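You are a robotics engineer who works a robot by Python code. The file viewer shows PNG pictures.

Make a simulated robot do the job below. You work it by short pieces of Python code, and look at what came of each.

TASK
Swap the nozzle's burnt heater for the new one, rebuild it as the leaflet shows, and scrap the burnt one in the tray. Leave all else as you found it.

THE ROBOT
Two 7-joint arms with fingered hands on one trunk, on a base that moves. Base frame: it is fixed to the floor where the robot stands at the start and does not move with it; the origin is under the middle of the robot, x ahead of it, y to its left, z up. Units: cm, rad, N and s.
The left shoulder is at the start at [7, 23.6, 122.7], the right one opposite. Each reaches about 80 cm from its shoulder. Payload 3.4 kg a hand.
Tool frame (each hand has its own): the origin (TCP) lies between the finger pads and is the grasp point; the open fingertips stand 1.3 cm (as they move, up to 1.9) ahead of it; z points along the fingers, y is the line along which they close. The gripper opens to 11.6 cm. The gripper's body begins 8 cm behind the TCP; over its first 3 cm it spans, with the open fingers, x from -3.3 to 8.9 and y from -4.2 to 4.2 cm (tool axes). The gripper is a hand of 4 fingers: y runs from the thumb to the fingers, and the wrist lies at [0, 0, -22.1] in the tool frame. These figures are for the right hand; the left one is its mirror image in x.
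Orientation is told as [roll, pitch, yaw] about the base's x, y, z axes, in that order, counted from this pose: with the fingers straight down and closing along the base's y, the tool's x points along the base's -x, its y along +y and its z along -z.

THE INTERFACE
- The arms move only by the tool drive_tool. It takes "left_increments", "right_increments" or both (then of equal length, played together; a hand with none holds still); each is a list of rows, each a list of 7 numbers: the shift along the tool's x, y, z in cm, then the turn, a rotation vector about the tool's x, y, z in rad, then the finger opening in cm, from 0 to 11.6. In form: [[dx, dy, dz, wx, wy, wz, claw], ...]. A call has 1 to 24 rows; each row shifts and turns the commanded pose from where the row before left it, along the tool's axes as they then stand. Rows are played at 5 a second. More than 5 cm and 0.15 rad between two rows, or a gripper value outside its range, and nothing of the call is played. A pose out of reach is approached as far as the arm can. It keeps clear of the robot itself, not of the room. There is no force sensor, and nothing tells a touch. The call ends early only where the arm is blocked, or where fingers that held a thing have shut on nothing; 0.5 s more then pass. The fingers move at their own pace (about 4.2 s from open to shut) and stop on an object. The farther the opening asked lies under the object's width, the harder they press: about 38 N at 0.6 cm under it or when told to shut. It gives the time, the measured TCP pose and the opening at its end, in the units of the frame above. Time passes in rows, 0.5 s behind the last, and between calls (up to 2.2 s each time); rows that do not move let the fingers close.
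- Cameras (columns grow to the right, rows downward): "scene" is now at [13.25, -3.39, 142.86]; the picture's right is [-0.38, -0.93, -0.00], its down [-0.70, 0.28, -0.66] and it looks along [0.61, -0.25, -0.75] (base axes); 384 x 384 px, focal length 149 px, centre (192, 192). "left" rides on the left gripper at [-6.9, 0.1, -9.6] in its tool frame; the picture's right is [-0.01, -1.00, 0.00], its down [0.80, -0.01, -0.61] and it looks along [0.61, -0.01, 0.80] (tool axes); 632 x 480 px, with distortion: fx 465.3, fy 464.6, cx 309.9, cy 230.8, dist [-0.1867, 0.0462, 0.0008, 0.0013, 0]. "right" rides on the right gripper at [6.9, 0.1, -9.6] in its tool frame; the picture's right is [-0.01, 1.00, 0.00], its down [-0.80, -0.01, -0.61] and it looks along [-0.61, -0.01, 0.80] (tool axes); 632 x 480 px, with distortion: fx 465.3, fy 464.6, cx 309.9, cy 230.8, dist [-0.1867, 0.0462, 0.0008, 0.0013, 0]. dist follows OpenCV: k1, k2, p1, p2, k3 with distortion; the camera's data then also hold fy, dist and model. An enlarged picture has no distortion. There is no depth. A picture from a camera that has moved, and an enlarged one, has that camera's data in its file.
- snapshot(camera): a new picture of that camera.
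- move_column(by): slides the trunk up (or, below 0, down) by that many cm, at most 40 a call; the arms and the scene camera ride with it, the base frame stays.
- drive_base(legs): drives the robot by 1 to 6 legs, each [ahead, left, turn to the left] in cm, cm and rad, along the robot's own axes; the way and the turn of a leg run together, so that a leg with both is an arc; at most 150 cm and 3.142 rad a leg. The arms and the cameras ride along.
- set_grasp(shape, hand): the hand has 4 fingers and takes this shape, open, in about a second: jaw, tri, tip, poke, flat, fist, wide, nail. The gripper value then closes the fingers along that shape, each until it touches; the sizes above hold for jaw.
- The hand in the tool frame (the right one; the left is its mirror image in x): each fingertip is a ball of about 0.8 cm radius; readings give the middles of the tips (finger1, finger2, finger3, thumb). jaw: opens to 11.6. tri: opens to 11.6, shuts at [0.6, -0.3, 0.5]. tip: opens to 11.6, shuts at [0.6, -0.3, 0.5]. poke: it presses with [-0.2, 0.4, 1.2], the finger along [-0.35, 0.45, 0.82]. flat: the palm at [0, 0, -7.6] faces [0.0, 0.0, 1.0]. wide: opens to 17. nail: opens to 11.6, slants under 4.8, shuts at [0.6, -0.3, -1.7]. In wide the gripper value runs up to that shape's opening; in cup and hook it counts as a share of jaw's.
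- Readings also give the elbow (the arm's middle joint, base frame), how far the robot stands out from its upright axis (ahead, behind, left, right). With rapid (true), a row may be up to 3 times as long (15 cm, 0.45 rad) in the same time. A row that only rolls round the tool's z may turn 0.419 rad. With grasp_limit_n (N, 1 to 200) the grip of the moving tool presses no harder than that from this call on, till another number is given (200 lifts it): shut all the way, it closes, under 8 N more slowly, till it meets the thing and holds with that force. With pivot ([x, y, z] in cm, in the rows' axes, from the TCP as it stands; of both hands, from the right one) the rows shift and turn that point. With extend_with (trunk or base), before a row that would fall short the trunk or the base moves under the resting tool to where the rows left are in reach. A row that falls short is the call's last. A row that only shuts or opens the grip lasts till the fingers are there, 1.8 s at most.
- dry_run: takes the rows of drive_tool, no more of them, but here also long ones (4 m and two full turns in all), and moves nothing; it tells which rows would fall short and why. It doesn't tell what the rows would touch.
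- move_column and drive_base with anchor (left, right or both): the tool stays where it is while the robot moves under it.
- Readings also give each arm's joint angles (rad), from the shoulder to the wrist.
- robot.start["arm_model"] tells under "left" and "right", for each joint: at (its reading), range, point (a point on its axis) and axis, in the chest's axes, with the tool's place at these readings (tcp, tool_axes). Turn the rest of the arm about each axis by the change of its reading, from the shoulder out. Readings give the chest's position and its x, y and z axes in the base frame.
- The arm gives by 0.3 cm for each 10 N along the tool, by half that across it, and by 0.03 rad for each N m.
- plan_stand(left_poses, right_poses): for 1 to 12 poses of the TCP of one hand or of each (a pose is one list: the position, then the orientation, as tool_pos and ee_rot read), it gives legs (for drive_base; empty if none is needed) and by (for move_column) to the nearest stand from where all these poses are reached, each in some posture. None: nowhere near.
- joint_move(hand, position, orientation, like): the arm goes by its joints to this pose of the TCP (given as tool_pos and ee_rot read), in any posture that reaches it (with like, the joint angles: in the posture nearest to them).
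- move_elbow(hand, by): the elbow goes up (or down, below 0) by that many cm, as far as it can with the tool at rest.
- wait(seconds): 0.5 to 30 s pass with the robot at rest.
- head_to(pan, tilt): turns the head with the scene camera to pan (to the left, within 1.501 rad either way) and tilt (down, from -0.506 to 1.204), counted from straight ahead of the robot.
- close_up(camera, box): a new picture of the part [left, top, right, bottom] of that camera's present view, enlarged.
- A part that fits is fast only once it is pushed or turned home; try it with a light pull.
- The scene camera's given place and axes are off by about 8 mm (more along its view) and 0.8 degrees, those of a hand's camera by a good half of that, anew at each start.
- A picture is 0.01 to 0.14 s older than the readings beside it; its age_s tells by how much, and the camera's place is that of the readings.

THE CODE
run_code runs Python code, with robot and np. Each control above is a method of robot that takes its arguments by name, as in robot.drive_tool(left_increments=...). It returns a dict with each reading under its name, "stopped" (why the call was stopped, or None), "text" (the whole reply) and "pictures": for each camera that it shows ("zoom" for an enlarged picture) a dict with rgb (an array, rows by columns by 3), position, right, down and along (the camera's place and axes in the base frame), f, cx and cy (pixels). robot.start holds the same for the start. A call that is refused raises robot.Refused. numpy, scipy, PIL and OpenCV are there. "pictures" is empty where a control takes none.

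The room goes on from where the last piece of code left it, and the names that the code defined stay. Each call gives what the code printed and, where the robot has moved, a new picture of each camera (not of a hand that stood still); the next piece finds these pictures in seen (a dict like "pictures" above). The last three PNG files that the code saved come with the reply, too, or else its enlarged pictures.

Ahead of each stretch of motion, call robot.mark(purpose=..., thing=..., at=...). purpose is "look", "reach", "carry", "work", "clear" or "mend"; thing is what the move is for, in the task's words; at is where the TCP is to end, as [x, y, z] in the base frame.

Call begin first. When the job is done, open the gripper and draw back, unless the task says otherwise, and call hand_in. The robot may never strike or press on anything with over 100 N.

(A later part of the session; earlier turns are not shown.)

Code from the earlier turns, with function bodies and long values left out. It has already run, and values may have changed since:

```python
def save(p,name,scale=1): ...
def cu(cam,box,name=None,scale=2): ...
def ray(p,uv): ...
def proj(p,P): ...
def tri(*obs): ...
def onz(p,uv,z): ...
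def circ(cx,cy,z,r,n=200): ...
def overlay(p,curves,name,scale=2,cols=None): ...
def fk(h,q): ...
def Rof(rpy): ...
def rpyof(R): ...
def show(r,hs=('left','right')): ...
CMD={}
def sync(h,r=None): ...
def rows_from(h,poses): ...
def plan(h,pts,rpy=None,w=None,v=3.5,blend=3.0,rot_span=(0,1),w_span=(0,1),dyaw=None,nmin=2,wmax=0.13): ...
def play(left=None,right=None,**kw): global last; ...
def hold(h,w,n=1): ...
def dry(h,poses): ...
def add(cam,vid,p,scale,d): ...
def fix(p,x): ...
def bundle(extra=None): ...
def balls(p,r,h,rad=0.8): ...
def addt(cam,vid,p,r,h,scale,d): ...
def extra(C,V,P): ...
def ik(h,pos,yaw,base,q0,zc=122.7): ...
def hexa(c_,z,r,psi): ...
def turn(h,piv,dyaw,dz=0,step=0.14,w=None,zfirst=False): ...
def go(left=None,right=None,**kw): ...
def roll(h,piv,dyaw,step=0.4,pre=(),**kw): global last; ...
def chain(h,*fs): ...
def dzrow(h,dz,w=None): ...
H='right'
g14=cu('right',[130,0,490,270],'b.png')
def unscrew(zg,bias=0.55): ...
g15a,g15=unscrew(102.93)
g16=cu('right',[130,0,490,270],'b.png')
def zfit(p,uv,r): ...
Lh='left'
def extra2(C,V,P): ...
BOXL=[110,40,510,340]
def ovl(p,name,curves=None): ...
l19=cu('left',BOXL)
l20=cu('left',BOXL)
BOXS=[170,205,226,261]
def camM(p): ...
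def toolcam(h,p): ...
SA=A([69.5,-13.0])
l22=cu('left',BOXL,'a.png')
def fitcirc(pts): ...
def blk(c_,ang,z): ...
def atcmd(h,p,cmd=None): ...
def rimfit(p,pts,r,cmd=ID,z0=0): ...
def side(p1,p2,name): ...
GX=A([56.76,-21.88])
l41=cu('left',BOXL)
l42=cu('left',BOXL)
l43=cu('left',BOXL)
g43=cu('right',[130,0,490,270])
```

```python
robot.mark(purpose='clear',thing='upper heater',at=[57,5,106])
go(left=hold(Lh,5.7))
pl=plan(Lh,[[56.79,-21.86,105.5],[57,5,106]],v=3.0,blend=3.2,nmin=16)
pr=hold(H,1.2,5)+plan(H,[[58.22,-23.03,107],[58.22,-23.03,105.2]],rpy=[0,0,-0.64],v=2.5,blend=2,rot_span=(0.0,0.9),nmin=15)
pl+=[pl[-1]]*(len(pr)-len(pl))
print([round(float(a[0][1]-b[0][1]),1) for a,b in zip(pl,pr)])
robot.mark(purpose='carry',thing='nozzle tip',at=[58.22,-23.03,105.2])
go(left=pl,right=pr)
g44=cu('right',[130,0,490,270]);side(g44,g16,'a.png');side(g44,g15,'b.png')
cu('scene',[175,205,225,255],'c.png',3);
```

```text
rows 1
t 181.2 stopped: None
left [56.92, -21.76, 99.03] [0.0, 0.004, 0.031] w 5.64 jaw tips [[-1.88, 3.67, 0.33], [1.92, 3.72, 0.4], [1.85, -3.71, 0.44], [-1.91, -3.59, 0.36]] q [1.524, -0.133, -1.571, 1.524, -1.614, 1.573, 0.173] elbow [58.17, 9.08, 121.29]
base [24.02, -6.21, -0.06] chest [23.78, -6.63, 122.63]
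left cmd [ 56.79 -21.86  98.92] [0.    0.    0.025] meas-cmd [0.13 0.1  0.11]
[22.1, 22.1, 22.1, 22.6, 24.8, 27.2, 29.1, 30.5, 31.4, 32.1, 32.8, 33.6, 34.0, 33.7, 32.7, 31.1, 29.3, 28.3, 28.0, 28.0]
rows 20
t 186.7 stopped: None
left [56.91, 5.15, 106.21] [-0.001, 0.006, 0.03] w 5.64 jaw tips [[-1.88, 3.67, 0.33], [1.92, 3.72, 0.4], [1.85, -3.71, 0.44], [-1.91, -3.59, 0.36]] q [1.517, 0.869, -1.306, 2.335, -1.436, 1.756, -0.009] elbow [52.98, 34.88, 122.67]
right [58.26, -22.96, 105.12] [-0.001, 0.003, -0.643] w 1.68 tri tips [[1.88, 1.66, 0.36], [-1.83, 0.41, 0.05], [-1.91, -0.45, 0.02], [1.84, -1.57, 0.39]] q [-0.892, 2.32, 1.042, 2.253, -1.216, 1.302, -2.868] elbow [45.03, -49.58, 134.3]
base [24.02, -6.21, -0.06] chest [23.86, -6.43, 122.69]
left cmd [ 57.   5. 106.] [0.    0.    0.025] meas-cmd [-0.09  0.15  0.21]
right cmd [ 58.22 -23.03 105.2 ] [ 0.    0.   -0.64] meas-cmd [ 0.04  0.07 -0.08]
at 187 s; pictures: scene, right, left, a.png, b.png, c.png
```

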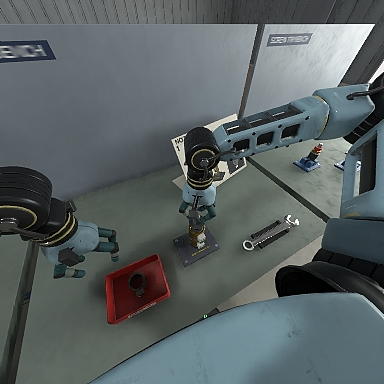

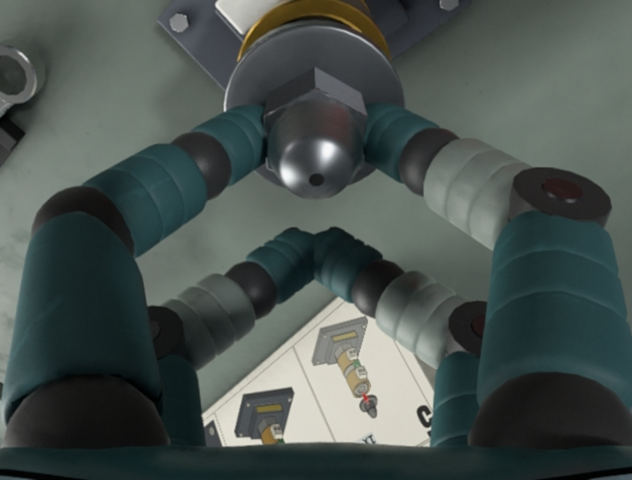

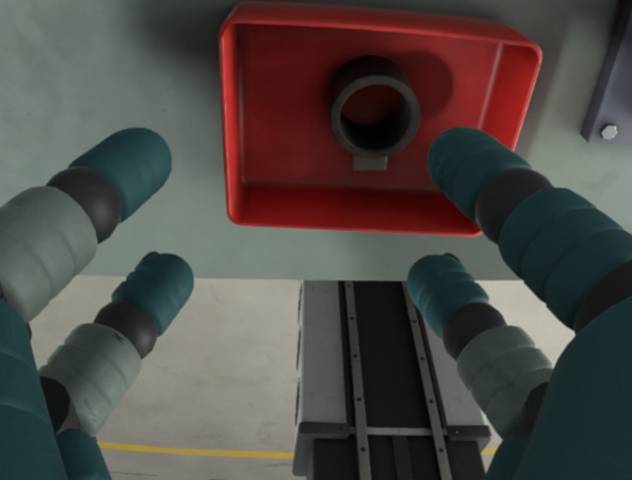

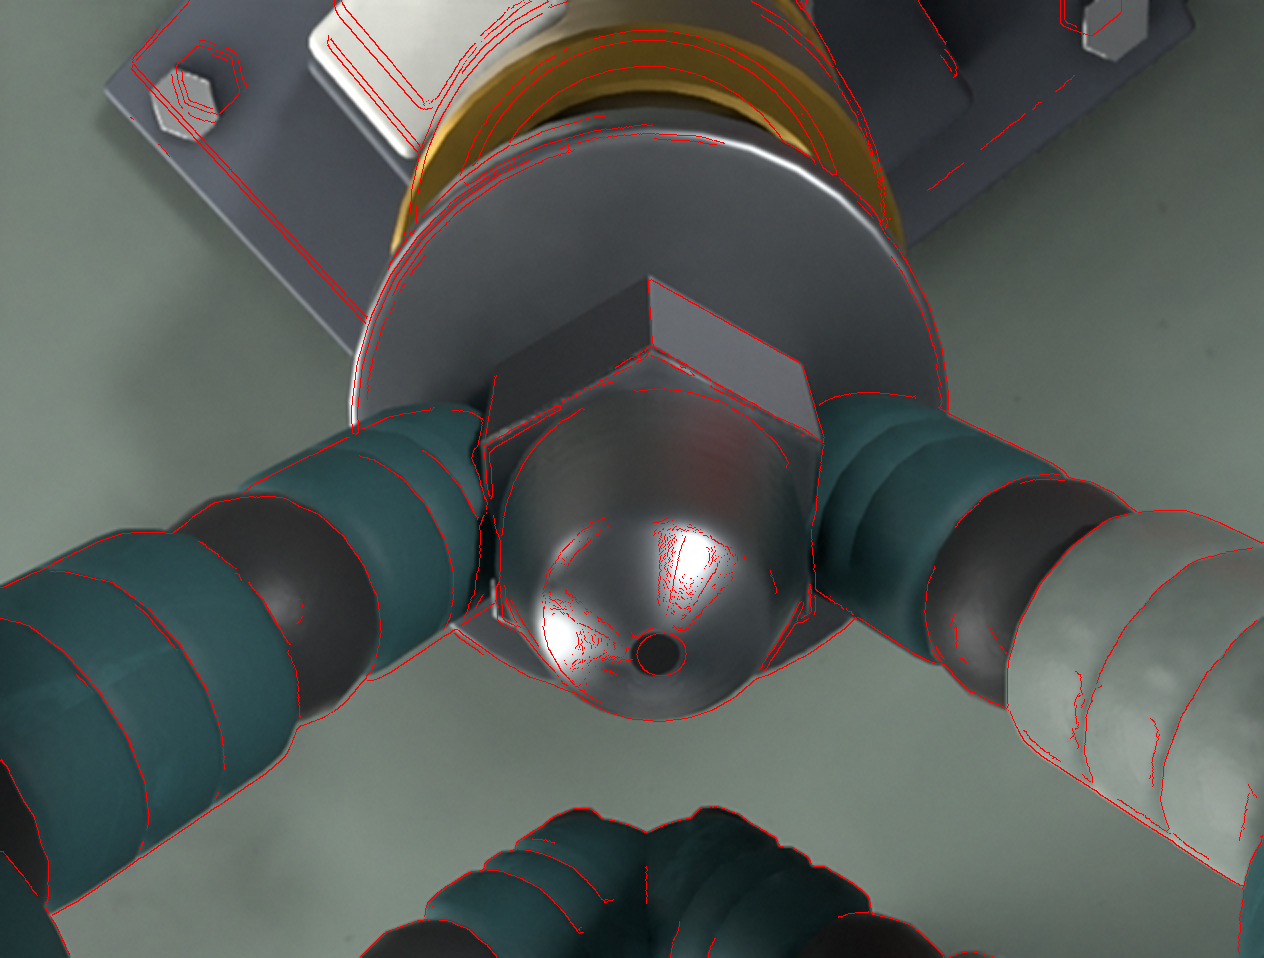

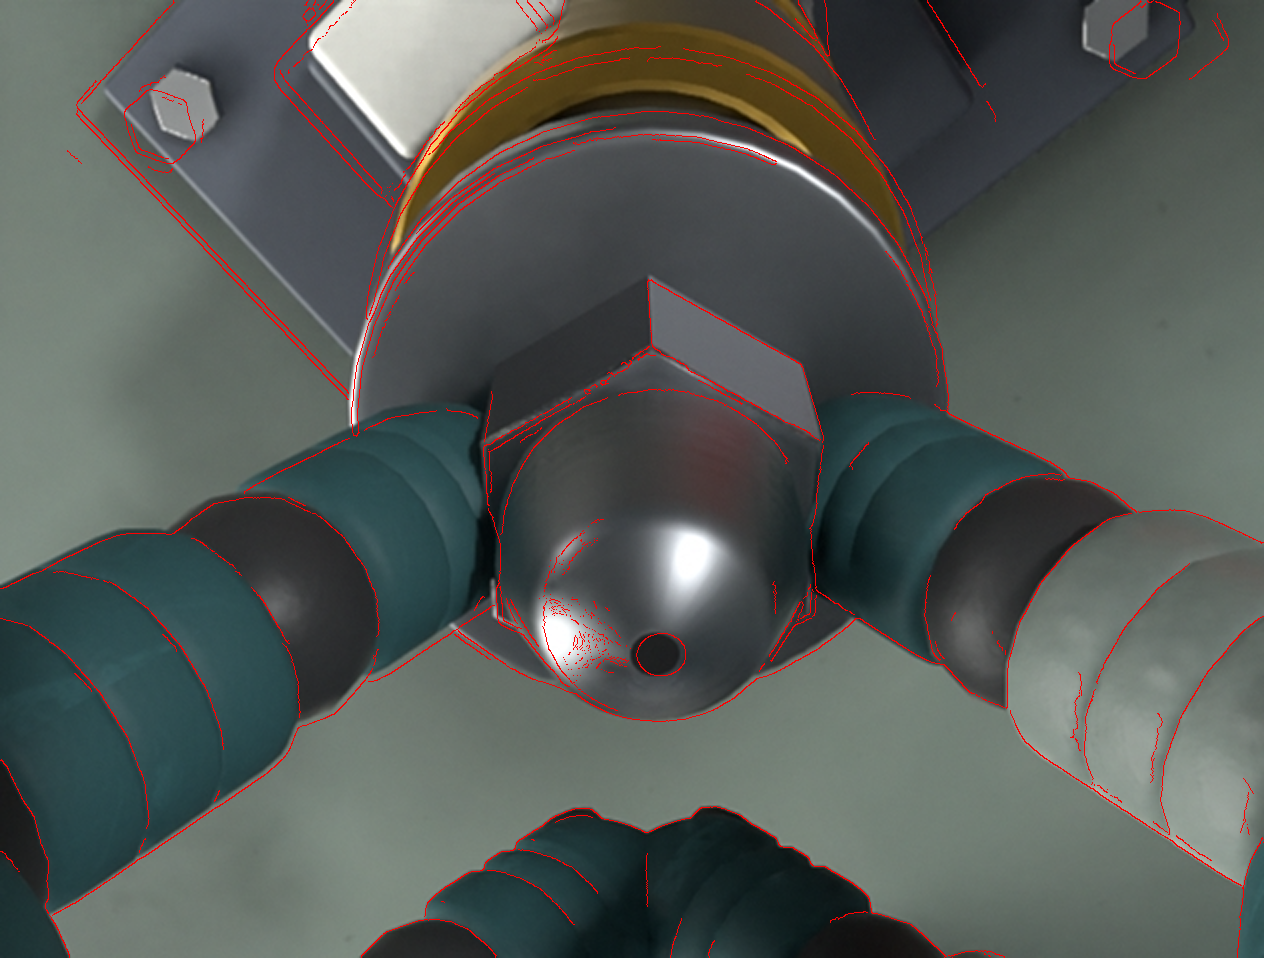

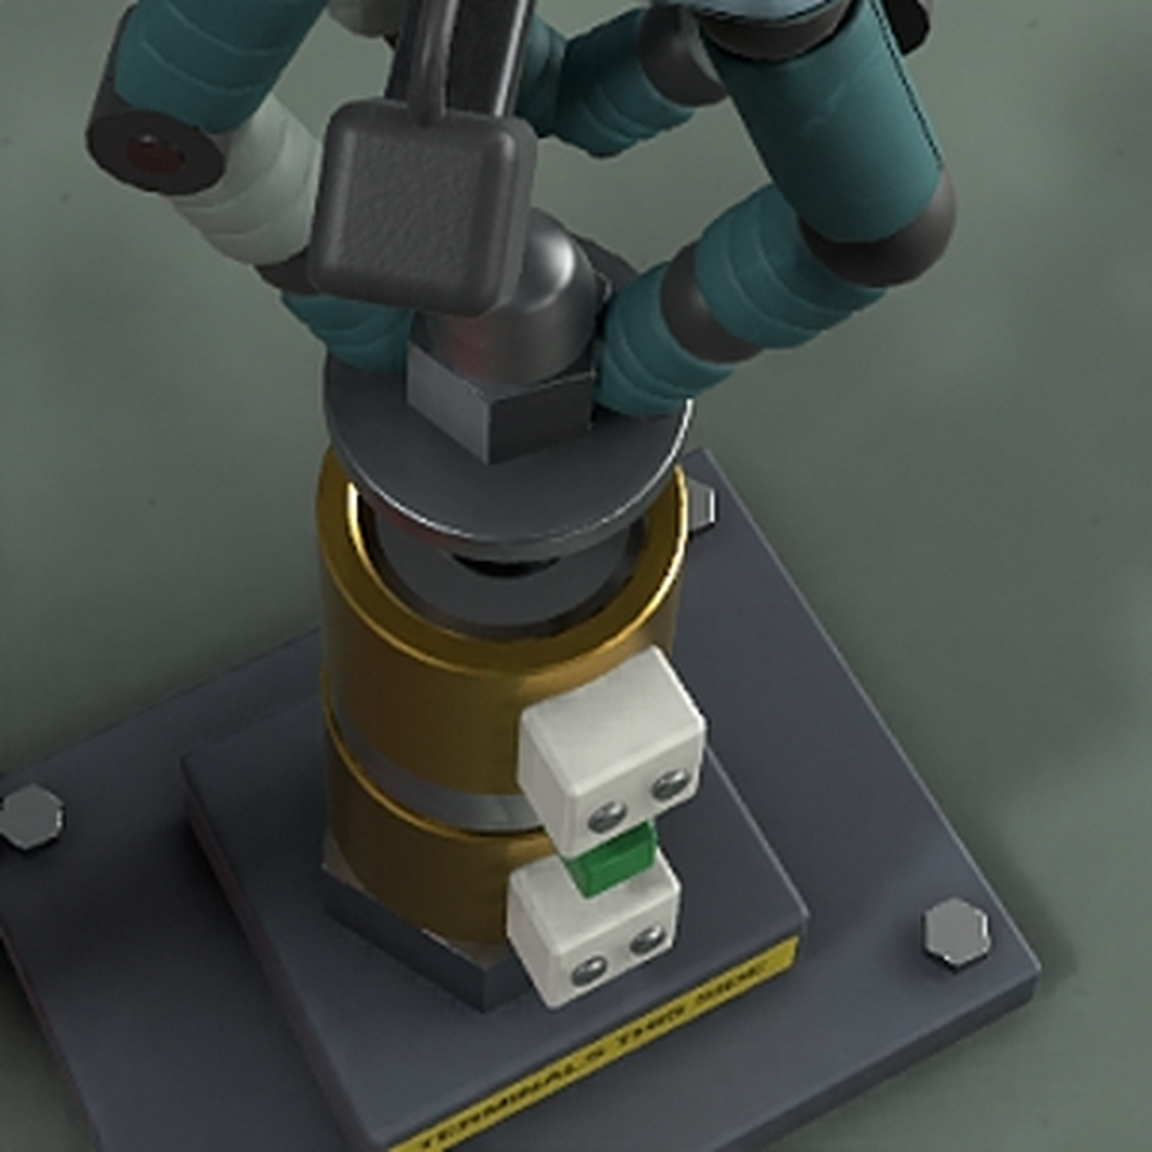

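```python
robot.mark(purpose='carry',thing='nozzle tip',at=[58.22,-23.03,102.85])
go(right=plan(H,[[58.24,-23.03,102.85]],v=0.5))
g45=cu('right',[130,0,490,270]);side(g45,g14,'b.png')
cu('scene',[175,205,225,255],'c.png',3);
```

```text
rows 7
t 188.8 stopped: None
right [58.21, -23.04, 102.96] [0.0, 0.008, -0.643] w 1.68 tri tips [[1.9, 1.64, 0.43], [-1.83, 0.41, 0.05], [-1.91, -0.45, 0.02], [1.84, -1.57, 0.39]] q [-0.927, 2.332, 1.004, 2.257, -1.267, 1.251, -2.855] elbow [45.66, -49.37, 133.89]
base [24.02, -6.22, -0.06] chest [23.66, -6.47, 122.78]
right cmd [ 58.24 -23.03 102.85] [ 0.    0.   -0.64] meas-cmd [-0.03 -0.01  0.11]
at 189 s; pictures: scene, right, b.png, c.png
```

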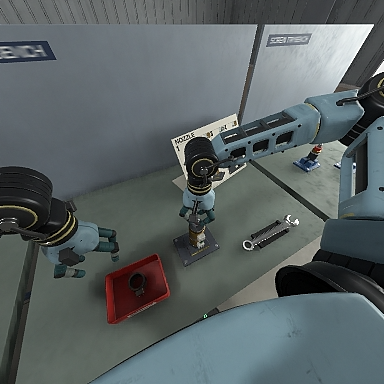

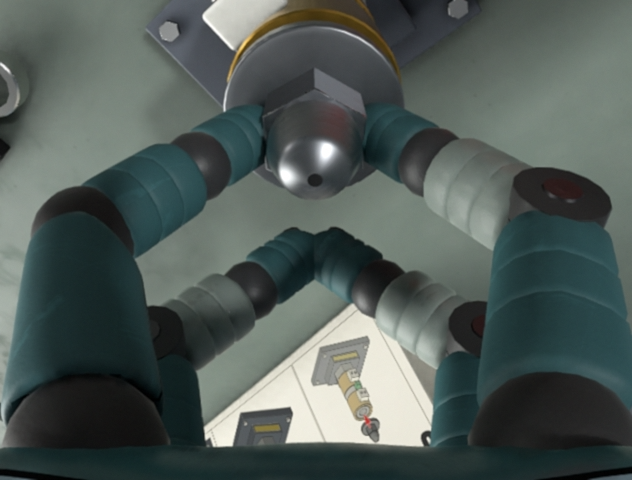

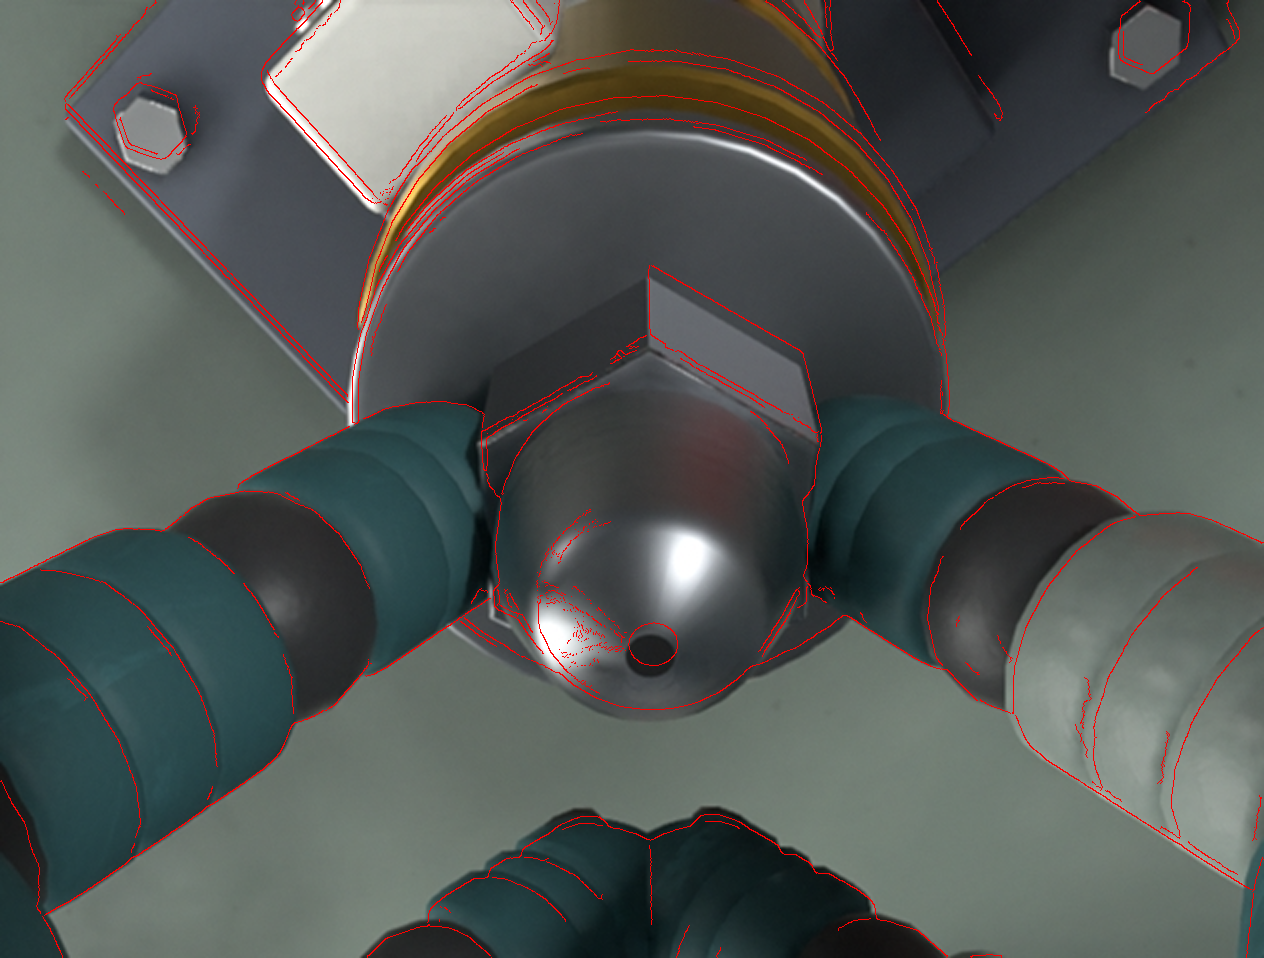

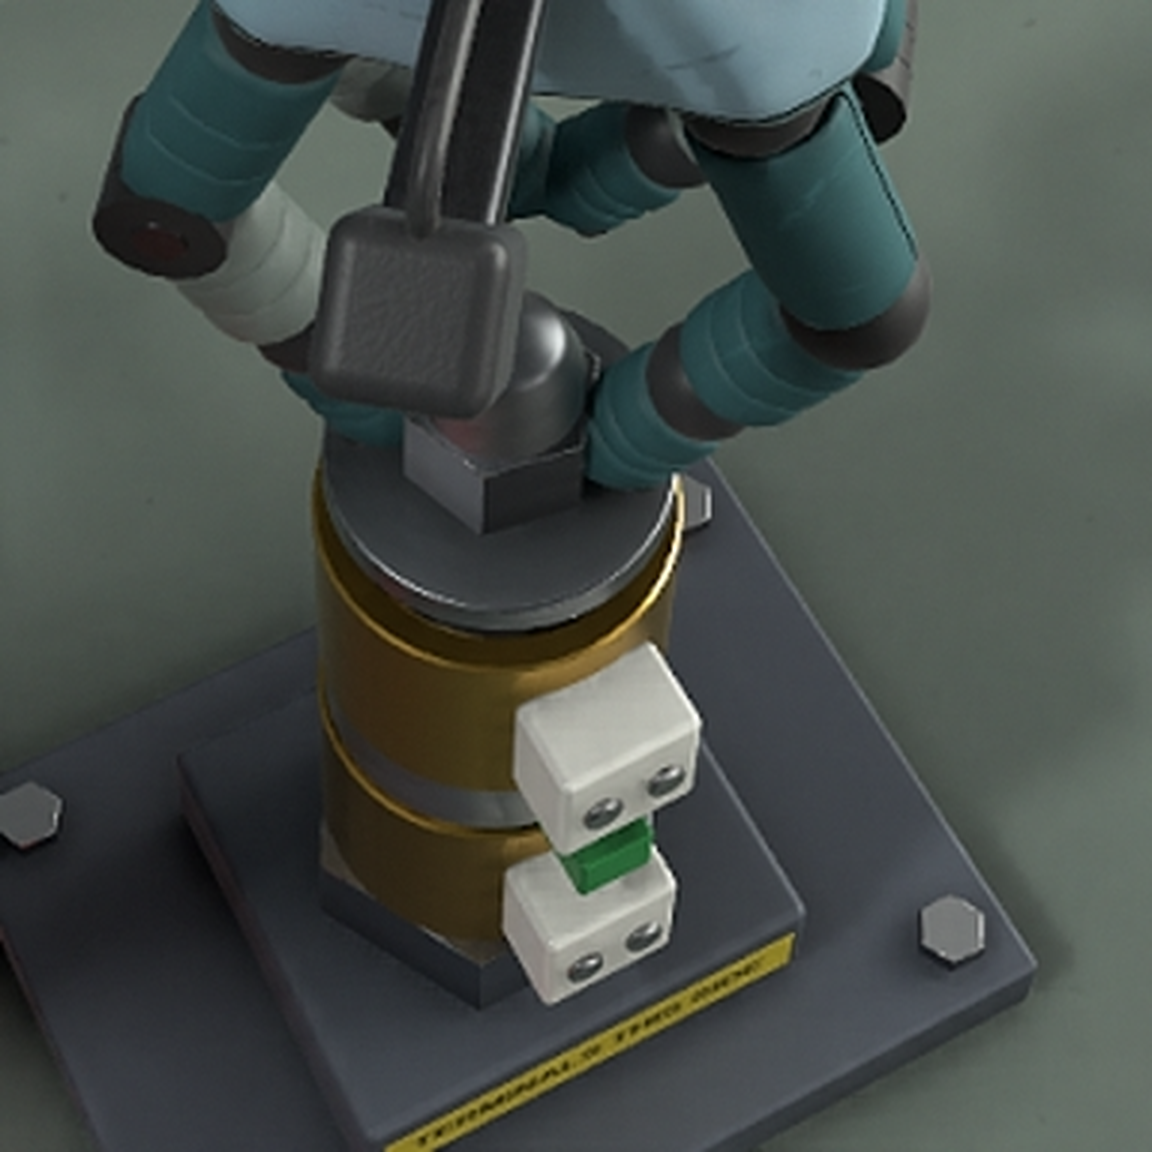

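```python
robot.mark(purpose='work',thing='nozzle tip',at=[58.45,-21.1,102.65])
go(right=turn(H,[1.92,0,0],-5.236,dz=-0.2,step=0.22),rapid=True)
g46=cu('right',[130,0,490,270]);side(g46,g15a,'b.png')
cu('scene',[175,205,225,255],'c.png',3);
```

```text
rows 24
t 194.3 stopped: None
right [58.49, -21.11, 102.87] [0.002, 0.007, 0.407] w 1.68 tri tips [[1.9, 1.64, 0.43], [-1.83, 0.41, 0.05], [-1.91, -0.45, 0.02], [1.89, -1.63, 0.42]] q [-0.806, 2.491, 0.881, 2.225, -1.159, 1.115, 2.372] elbow [46.3, -46.24, 137.62]
base [24.02, -6.21, -0.06] chest [23.74, -6.24, 122.79]
right cmd [ 58.46 -21.12 102.65] [0.    0.    0.407] meas-cmd [0.03 0.01 0.22]
at 194 s; pictures: scene, right, b.png, c.png
```

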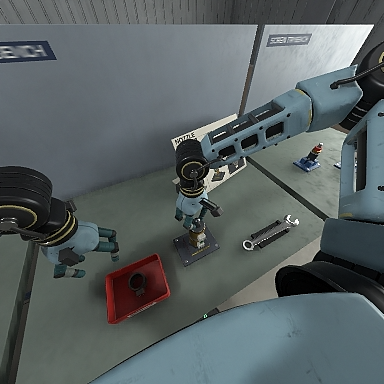

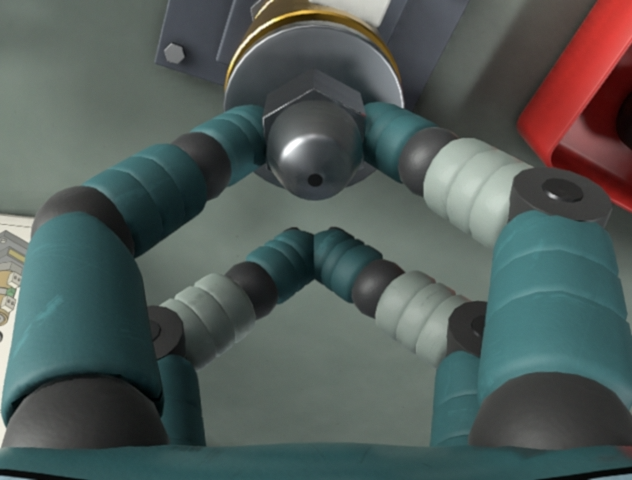

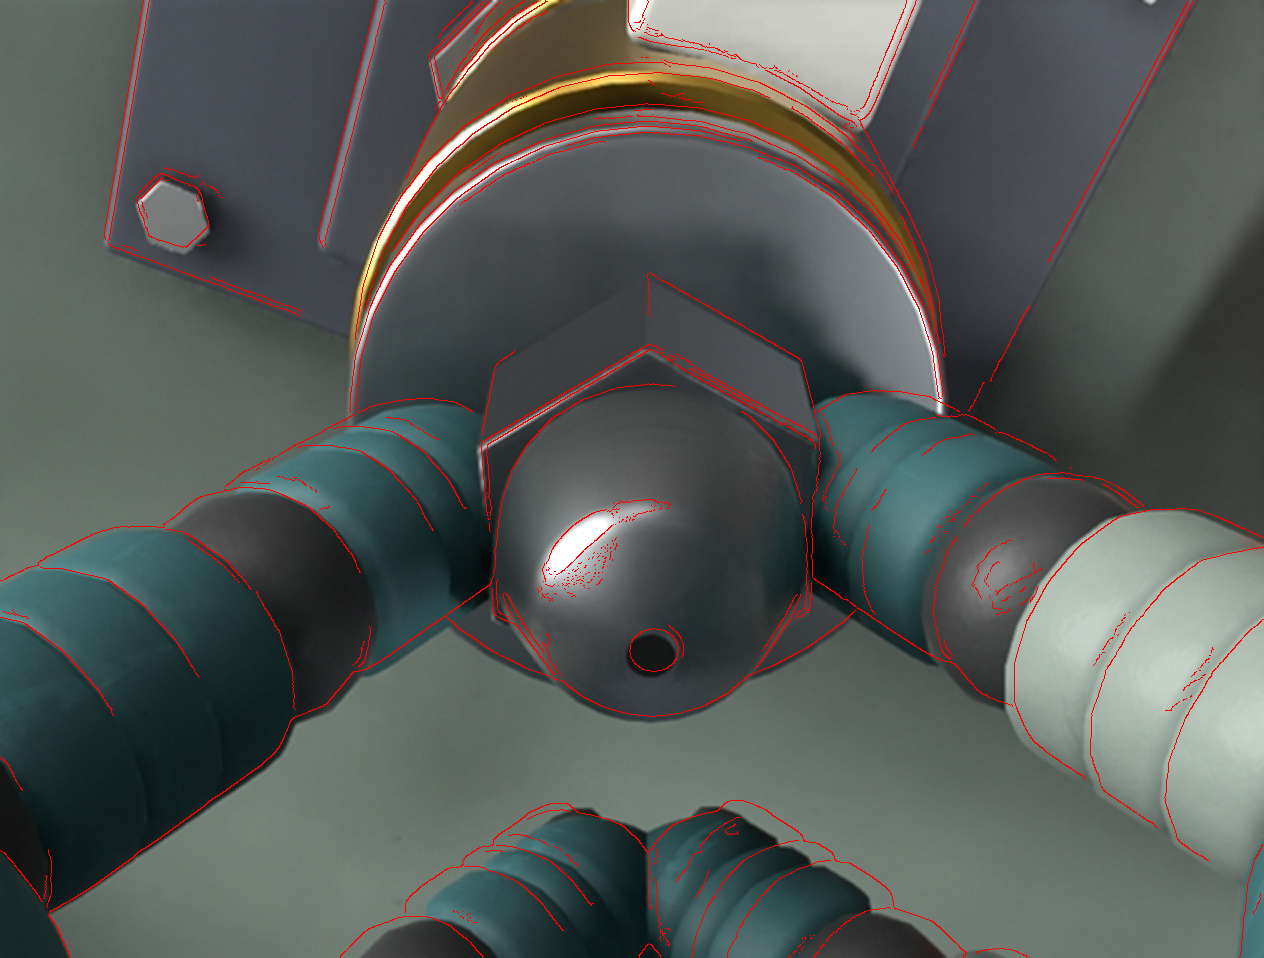

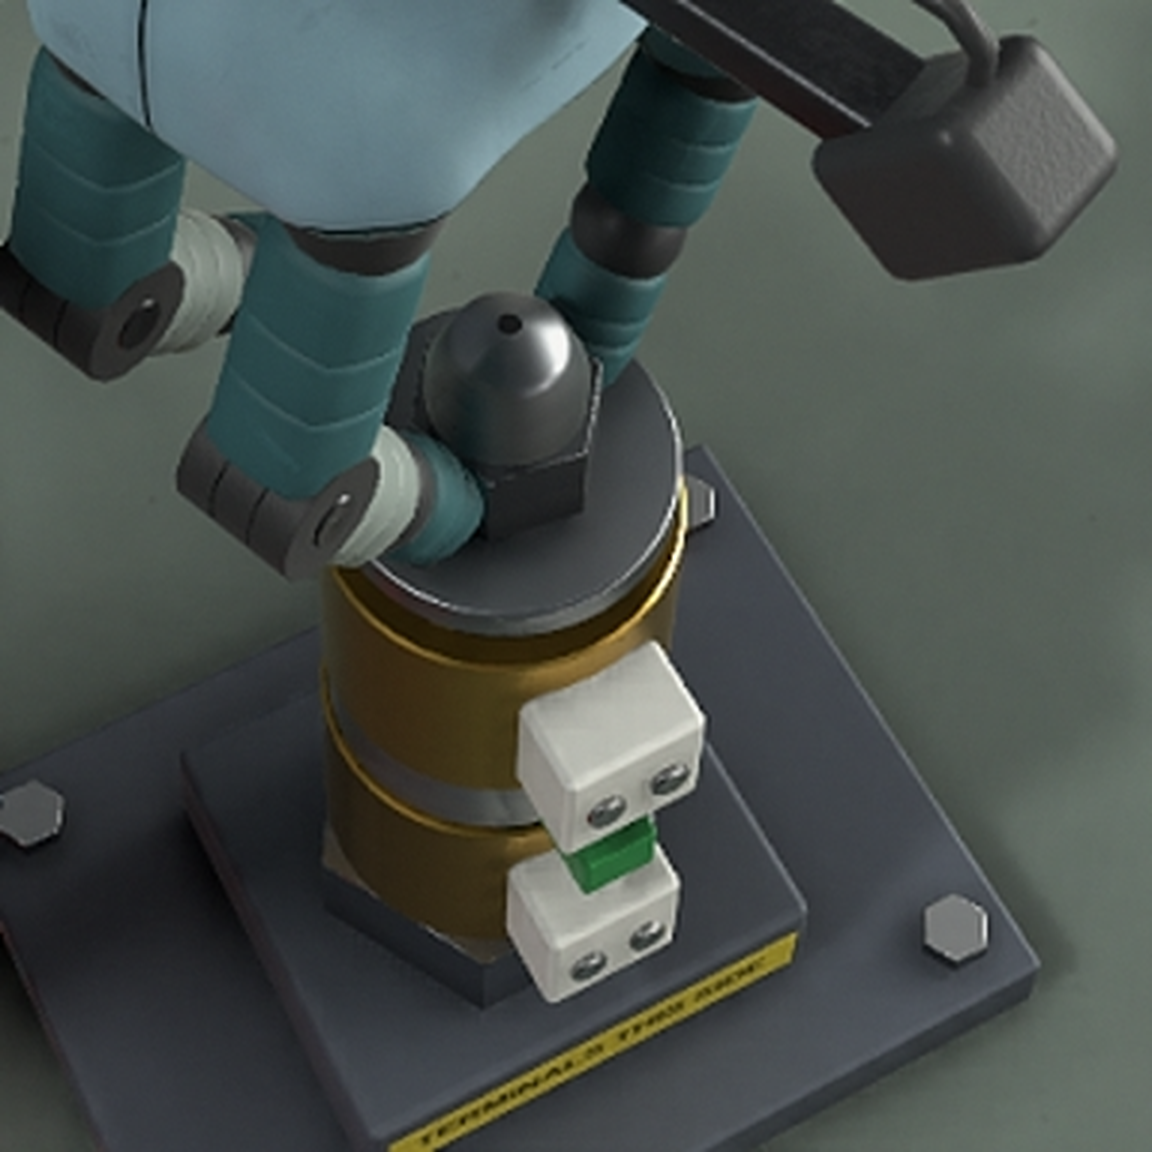

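```python
def screw(zg,back=5.236,fw=5.236,step=0.22):
    robot.mark(purpose='work',thing='nozzle tip',at=[58.45,-21.1,round(zg-0.27,2)])
    go(right=hold(H,4.0))
    go(right=turn(H,[1.92,0,0],back,dz=zg-CMD[H][0][2],step=0.24,zfirst=True),rapid=True)
    go(right=hold(H,1.2,2))
    a=cu('right',[130,0,490,270],'a.png',1)
    go(right=turn(H,[1.92,0,0],-fw,dz=-0.27*fw/5.236,step=step),rapid=True)
    b=cu('right',[130,0,490,270],'b.png')
    cu('scene',[175,205,225,255],'c.png',3)
    return a,b
screw(102.93);g47a,g47=screw(102.72)
```

```text
rows 1
t 196.4 stopped: None
right [58.5, -20.93, 102.46] [0.002, 0.004, 0.405] w 3.32 tri tips [[1.91, 2.22, 0.3], [-1.87, 1.81, 0.33], [-1.83, -1.83, 0.25], [1.77, -2.44, 0.34]] q [-0.813, 2.492, 0.881, 2.229, -1.169, 1.11, 2.382] elbow [46.42, -46.1, 137.17]
base [24.02, -6.21, -0.06] chest [23.78, -6.22, 122.81]
right cmd [ 58.46 -21.12 102.65] [0.    0.    0.407] meas-cmd [ 0.04  0.19 -0.19]
rows 22
t 201.4 stopped: None
right [58.27, -22.97, 102.63] [-0.003, 0.0, -0.639] w 4.1 tri tips [[1.94, 2.84, 0.39], [-1.89, 2.78, 0.4], [-1.97, -2.81, 0.47], [1.92, -2.78, 0.44]] q [-0.916, 2.342, 0.984, 2.264, -1.272, 1.239, -2.85] elbow [45.48, -49.18, 134.06]
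base [24.02, -6.21, -0.06] chest [23.83, -6.32, 122.68]
right cmd [ 58.24 -23.03 102.93] [ 0.    0.   -0.64] meas-cmd [ 0.03  0.06 -0.3 ]
rows 2
t 202.5 stopped: None
right [58.28, -23.04, 102.73] [-0.002, 0.002, -0.64] w 2.32 tri tips [[1.93, 1.57, 0.24], [-1.98, 0.5, -0.2], [-1.77, -0.48, -0.16], [1.73, -1.61, 0.21]] q [-0.915, 2.34, 0.986, 2.264, -1.269, 1.239, -2.85] elbow [45.36, -48.99, 134.15]
base [24.02, -6.21, -0.06] chest [23.82, -6.33, 122.68]
right cmd [ 58.24 -23.03 102.93] [ 0.    0.   -0.64] meas-cmd [ 0.04 -0.01 -0.2 ]
rows 24
t 207.9 stopped: None
right [58.44, -21.17, 102.44] [0.003, 0.005, 0.403] w 2.25 tri tips [[1.93, 1.57, 0.24], [-1.98, 0.5, -0.2], [-1.77, -0.48, -0.16], [1.73, -1.61, 0.21]] q [-0.841, 2.471, 0.911, 2.229, -1.189, 1.136, 2.393] elbow [46.36, -46.49, 136.63]
base [24.02, -6.21, -0.06] chest [23.76, -6.4, 122.69]
right cmd [ 58.46 -21.12 102.66] [0.    0.    0.407] meas-cmd [-0.02 -0.05 -0.22]
rows 1
t 209.4 stopped: None
right [58.61, -21.01, 102.32] [0.001, 0.003, 0.405] w 3.98 tri tips [[1.95, 2.76, 0.54], [-1.95, 2.67, 0.55], [-1.87, -2.69, 0.49], [1.87, -2.81, 0.44]] q [-0.843, 2.473, 0.909, 2.231, -1.194, 1.133, 2.396] elbow [46.45, -46.55, 136.47]
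base [24.02, -6.21, -0.06] chest [23.87, -6.33, 122.7]
right cmd [ 58.46 -21.12 102.66] [0.    0.    0.407] meas-cmd [ 0.15  0.11 -0.34]
rows 22
t 214.4 stopped: None
right [58.3, -23.04, 102.43] [-0.004, -0.001, -0.64] w 3.98 tri tips [[1.95, 2.76, 0.54], [-1.9, 2.83, 0.49], [-1.89, -2.82, 0.48], [1.87, -2.81, 0.44]] q [-0.951, 2.33, 1.018, 2.26, -1.29, 1.262, -2.843] elbow [45.63, -49.66, 133.45]
base [24.02, -6.21, -0.06] chest [23.79, -6.32, 122.55]
right cmd [ 58.24 -23.03 102.72] [ 0.    0.   -0.64] meas-cmd [ 0.06 -0.01 -0.29]
rows 2
t 215.6 stopped: None
right [58.3, -23.01, 102.61] [-0.002, 0.0, -0.642] w 2.25 tri tips [[1.9, 1.63, 0.33], [-1.86, 0.49, -0.06], [-1.96, -0.51, -0.16], [1.9, -1.57, 0.08]] q [-0.951, 2.327, 1.019, 2.26, -1.29, 1.262, -2.845] elbow [45.63, -49.66, 133.45]
base [24.02, -6.22, -0.06] chest [23.75, -6.35, 122.55]
right cmd [ 58.24 -23.03 102.72] [ 0.    0.   -0.64] meas-cmd [ 0.06  0.02 -0.11]
rows 24
t 221.0 stopped: None
right [58.58, -21.12, 102.54] [0.004, 0.006, 0.407] w 2.25 tri tips [[1.9, 1.63, 0.33], [-1.86, 0.49, -0.06], [-1.96, -0.51, -0.16], [1.78, -1.58, 0.14]] q [-0.826, 2.487, 0.89, 2.225, -1.176, 1.117, 2.382] elbow [46.57, -46.16, 136.91]
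base [24.02, -6.21, -0.06] chest [23.85, -6.34, 122.73]
right cmd [ 58.46 -21.12 102.45] [0.    0.    0.407] meas-cmd [0.12 0.   0.09]
at 221 s; pictures: scene, right, a.png, b.png, c.png
```

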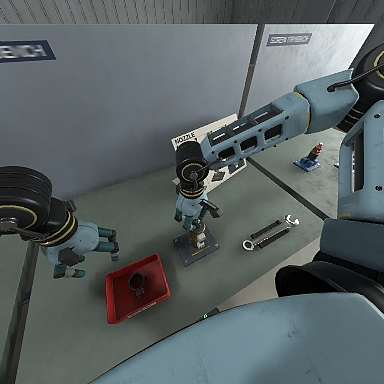

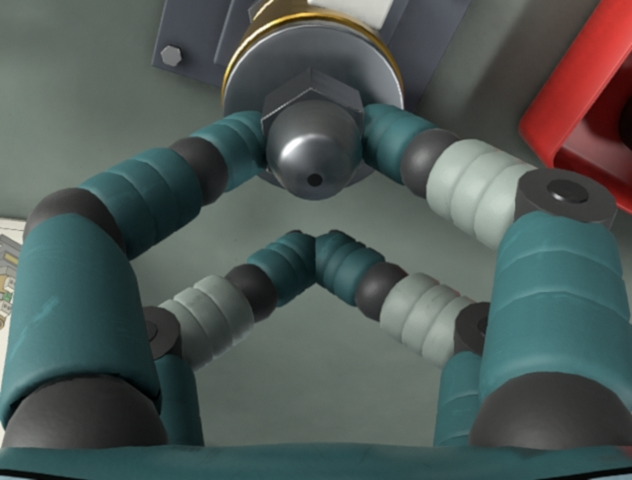

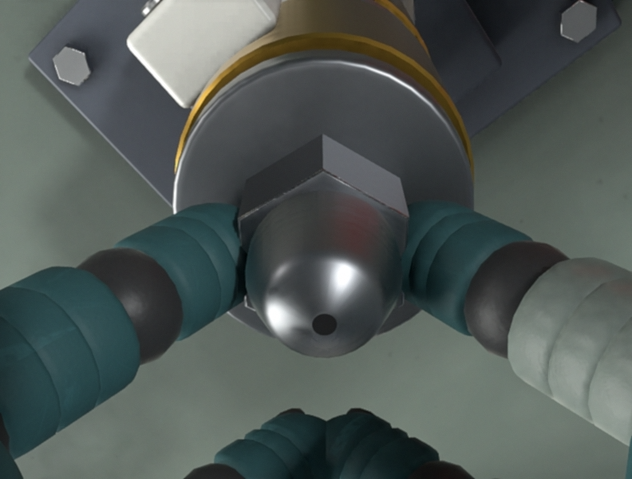

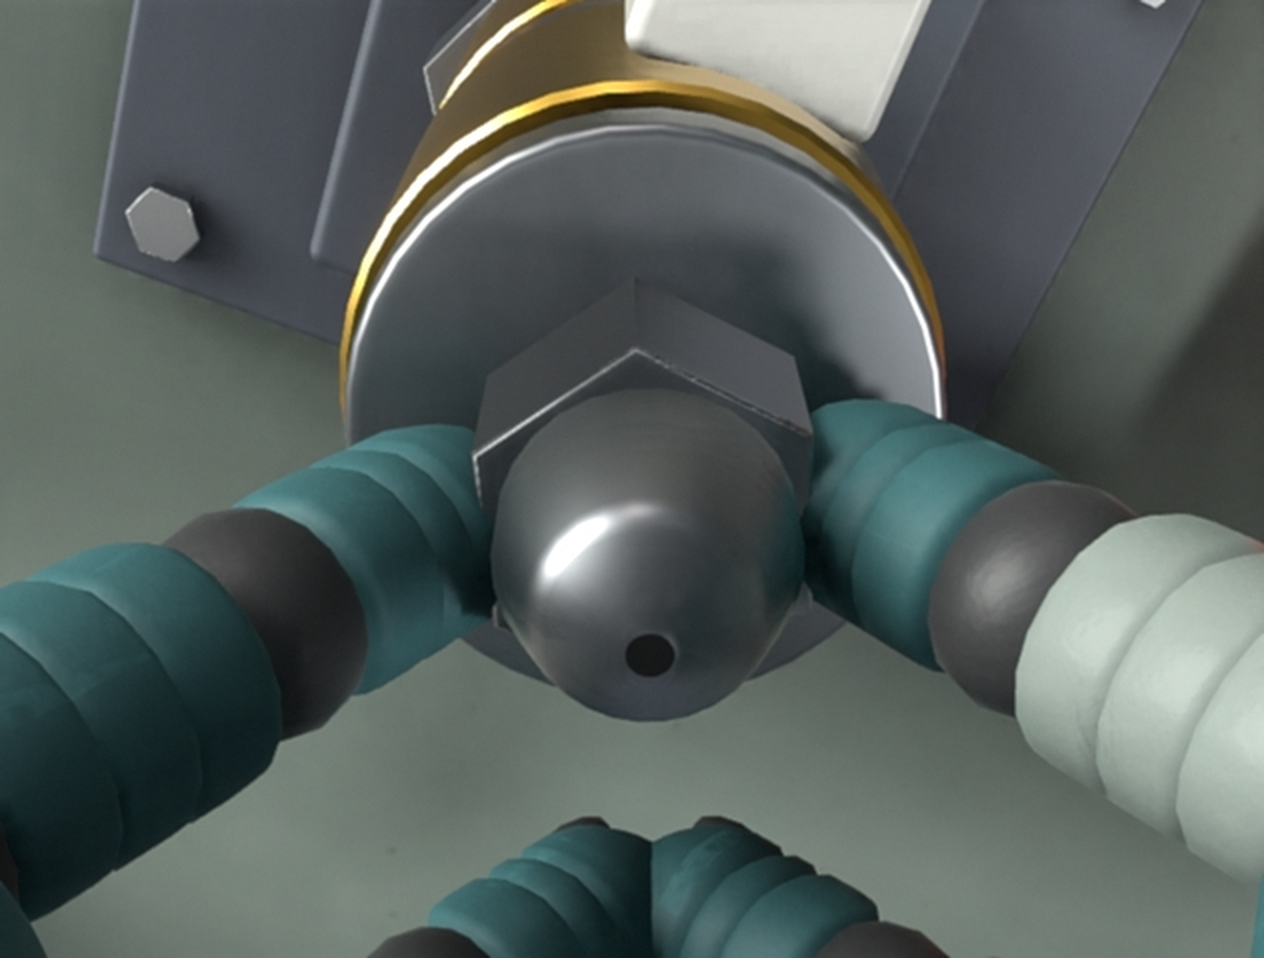

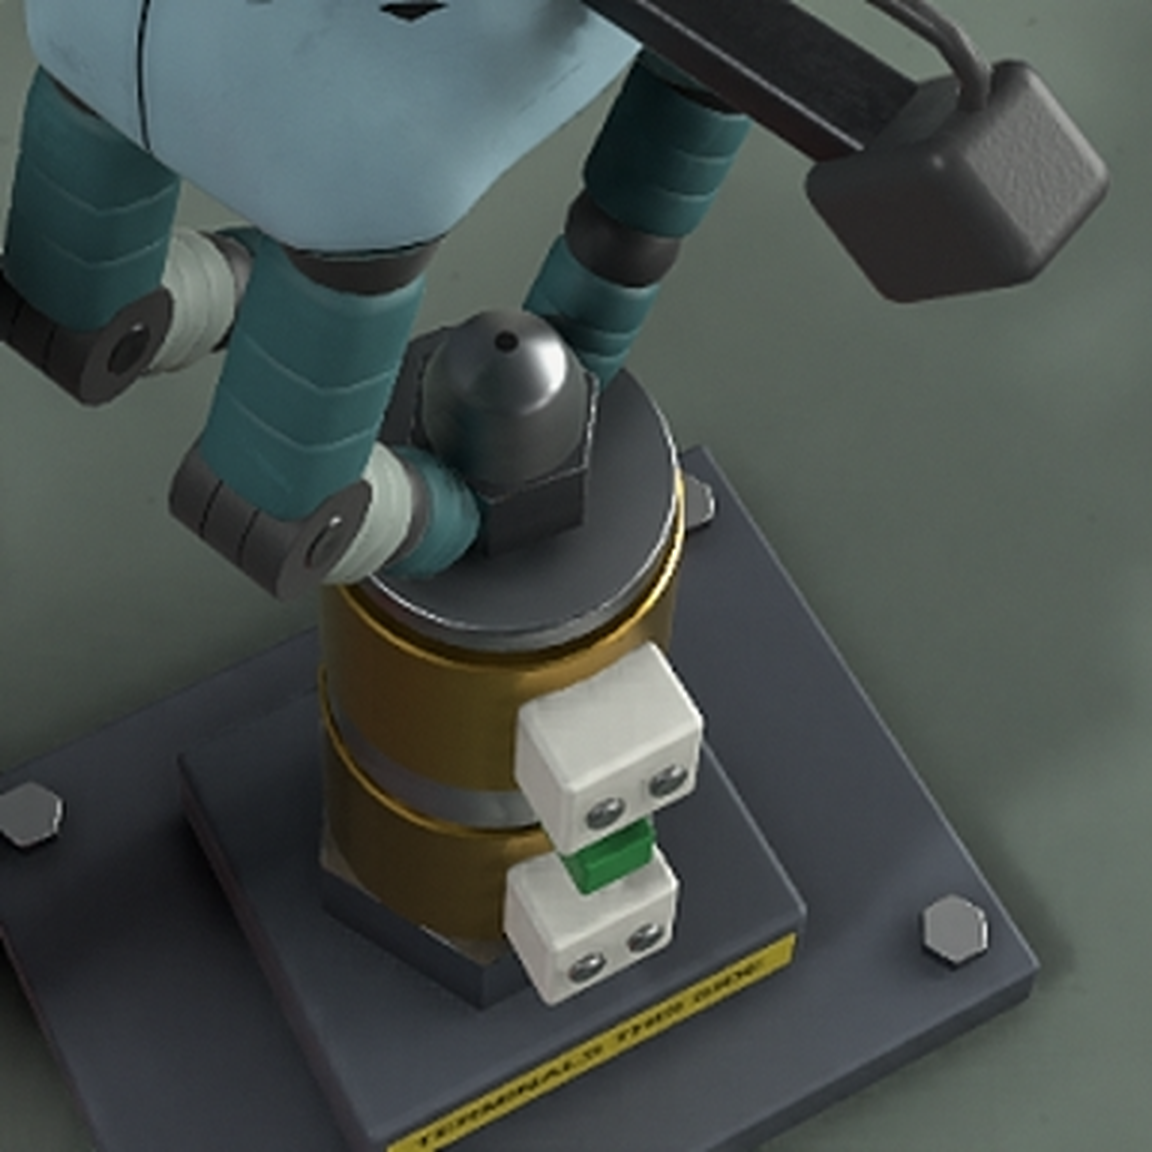

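```python
screw(102.55,back=5.28,fw=5.28)
g48a,g48=screw(102.35,back=5.26,fw=4.6,step=0.2)
```

```text
rows 1
t 222.3 stopped: None
right [58.41, -21.0, 102.26] [0.002, 0.005, 0.406] w 3.94 tri tips [[1.87, 2.76, 0.5], [-1.93, 2.75, 0.59], [-1.87, -2.75, 0.44], [1.86, -2.84, 0.47]] q [-0.826, 2.491, 0.888, 2.229, -1.182, 1.112, 2.388] elbow [46.57, -46.16, 136.91]
base [24.02, -6.21, -0.06] chest [23.92, -6.33, 122.66]
right cmd [ 58.46 -21.12 102.45] [0.    0.    0.407] meas-cmd [-0.05  0.12 -0.19]
rows 23
t 227.5 stopped: None
right [58.47, -22.99, 102.4] [-0.004, 0.005, -0.6] w 3.99 tri tips [[1.87, 2.76, 0.5], [-1.89, 2.73, 0.54], [-1.91, -2.74, 0.51], [1.86, -2.84, 0.47]] q [-0.944, 2.34, 1.004, 2.257, -1.285, 1.246, -2.883] elbow [45.8, -49.27, 133.52]
base [24.02, -6.21, -0.06] chest [23.91, -6.35, 122.63]
right cmd [ 58.29 -22.96 102.55] [ 0.     0.    -0.596] meas-cmd [ 0.18 -0.03 -0.15]
rows 2
t 228.7 stopped: None
right [58.45, -23.02, 102.4] [-0.004, 0.004, -0.603] w 2.23 tri tips [[1.96, 1.73, 0.25], [-1.93, 1.02, 0.07], [-1.87, -0.99, 0.16], [1.85, -1.86, 0.39]] q [-0.944, 2.34, 1.004, 2.257, -1.285, 1.246, -2.882] elbow [45.8, -49.27, 133.52]
base [24.02, -6.21, -0.06] chest [23.9, -6.36, 122.62]
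right cmd [ 58.29 -22.96 102.55] [ 0.     0.    -0.596] meas-cmd [ 0.16 -0.06 -0.15]
rows 24
t 234.2 stopped: None
right [58.52, -21.08, 102.16] [0.005, 0.0, 0.407] w 1.89 tri tips [[1.97, 1.62, 0.39], [-1.94, 0.38, -0.03], [-1.94, -0.49, -0.01], [1.97, -1.57, 0.3]] q [-0.798, 2.503, 0.857, 2.234, -1.168, 1.082, 2.377] elbow [46.35, -45.81, 137.79]
base [24.02, -6.21, -0.06] chest [23.91, -6.36, 122.64]
right cmd [ 58.46 -21.12 102.28] [0.    0.    0.407] meas-cmd [ 0.06  0.04 -0.12]
rows 1
t 235.7 stopped: None
right [58.53, -21.06, 102.06] [0.005, 0.001, 0.401] w 4.01 tri tips [[1.93, 2.81, 0.49], [-1.92, 2.74, 0.52], [-1.86, -2.7, 0.54], [1.88, -2.83, 0.4]] q [-0.798, 2.506, 0.857, 2.232, -1.166, 1.08, 2.382] elbow [46.07, -45.89, 137.57]
base [24.02, -6.21, -0.06] chest [23.92, -6.34, 122.64]
right cmd [ 58.46 -21.12 102.28] [0.    0.    0.407] meas-cmd [ 0.07  0.06 -0.22]
rows 22
t 240.7 stopped: None
right [58.34, -22.8, 102.19] [0.002, 0.005, -0.621] w 4.04 tri tips [[1.93, 2.81, 0.49], [-1.81, 2.85, 0.47], [-1.89, -2.86, 0.5], [1.88, -2.83, 0.4]] q [-0.969, 2.327, 1.019, 2.262, -1.307, 1.253, -2.857] elbow [46.01, -49.51, 133.06]
base [24.02, -6.21, -0.06] chest [23.91, -6.34, 122.7]
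right cmd [ 58.27 -22.99 102.35] [ 0.     0.    -0.616] meas-cmd [ 0.07  0.19 -0.16]
rows 2
t 242.2 stopped: None
right [58.35, -22.94, 102.22] [0.003, 0.006, -0.619] w 1.73 tri tips [[1.94, 1.68, 0.51], [-1.82, 0.58, 0.09], [-1.97, -0.6, -0.01], [1.83, -1.75, 0.45]] q [-0.969, 2.327, 1.021, 2.26, -1.304, 1.255, -2.859] elbow [46.01, -49.51, 133.06]
base [24.02, -6.22, -0.06] chest [23.88, -6.38, 122.7]
right cmd [ 58.27 -22.99 102.35] [ 0.     0.    -0.616] meas-cmd [ 0.08  0.05 -0.13]
rows 23
t 247.7 stopped: None
right [57.57, -20.26, 102.14] [0.008, 0.004, 1.062] w 1.77 tri tips [[1.87, 1.58, 0.42], [-1.88, 0.55, 0.0], [-2.01, -0.45, 0.02], [1.75, -1.75, 0.42]] q [-0.859, 2.498, 0.925, 2.248, -1.201, 1.119, 1.78] elbow [47.2, -46.01, 136.6]
base [24.02, -6.21, -0.06] chest [23.75, -6.45, 122.73]
right cmd [ 57.63 -20.2  102.11] [0.    0.    1.067] meas-cmd [-0.06 -0.06  0.03]
at 248 s; pictures: scene, right, a.png, b.png, c.png
```

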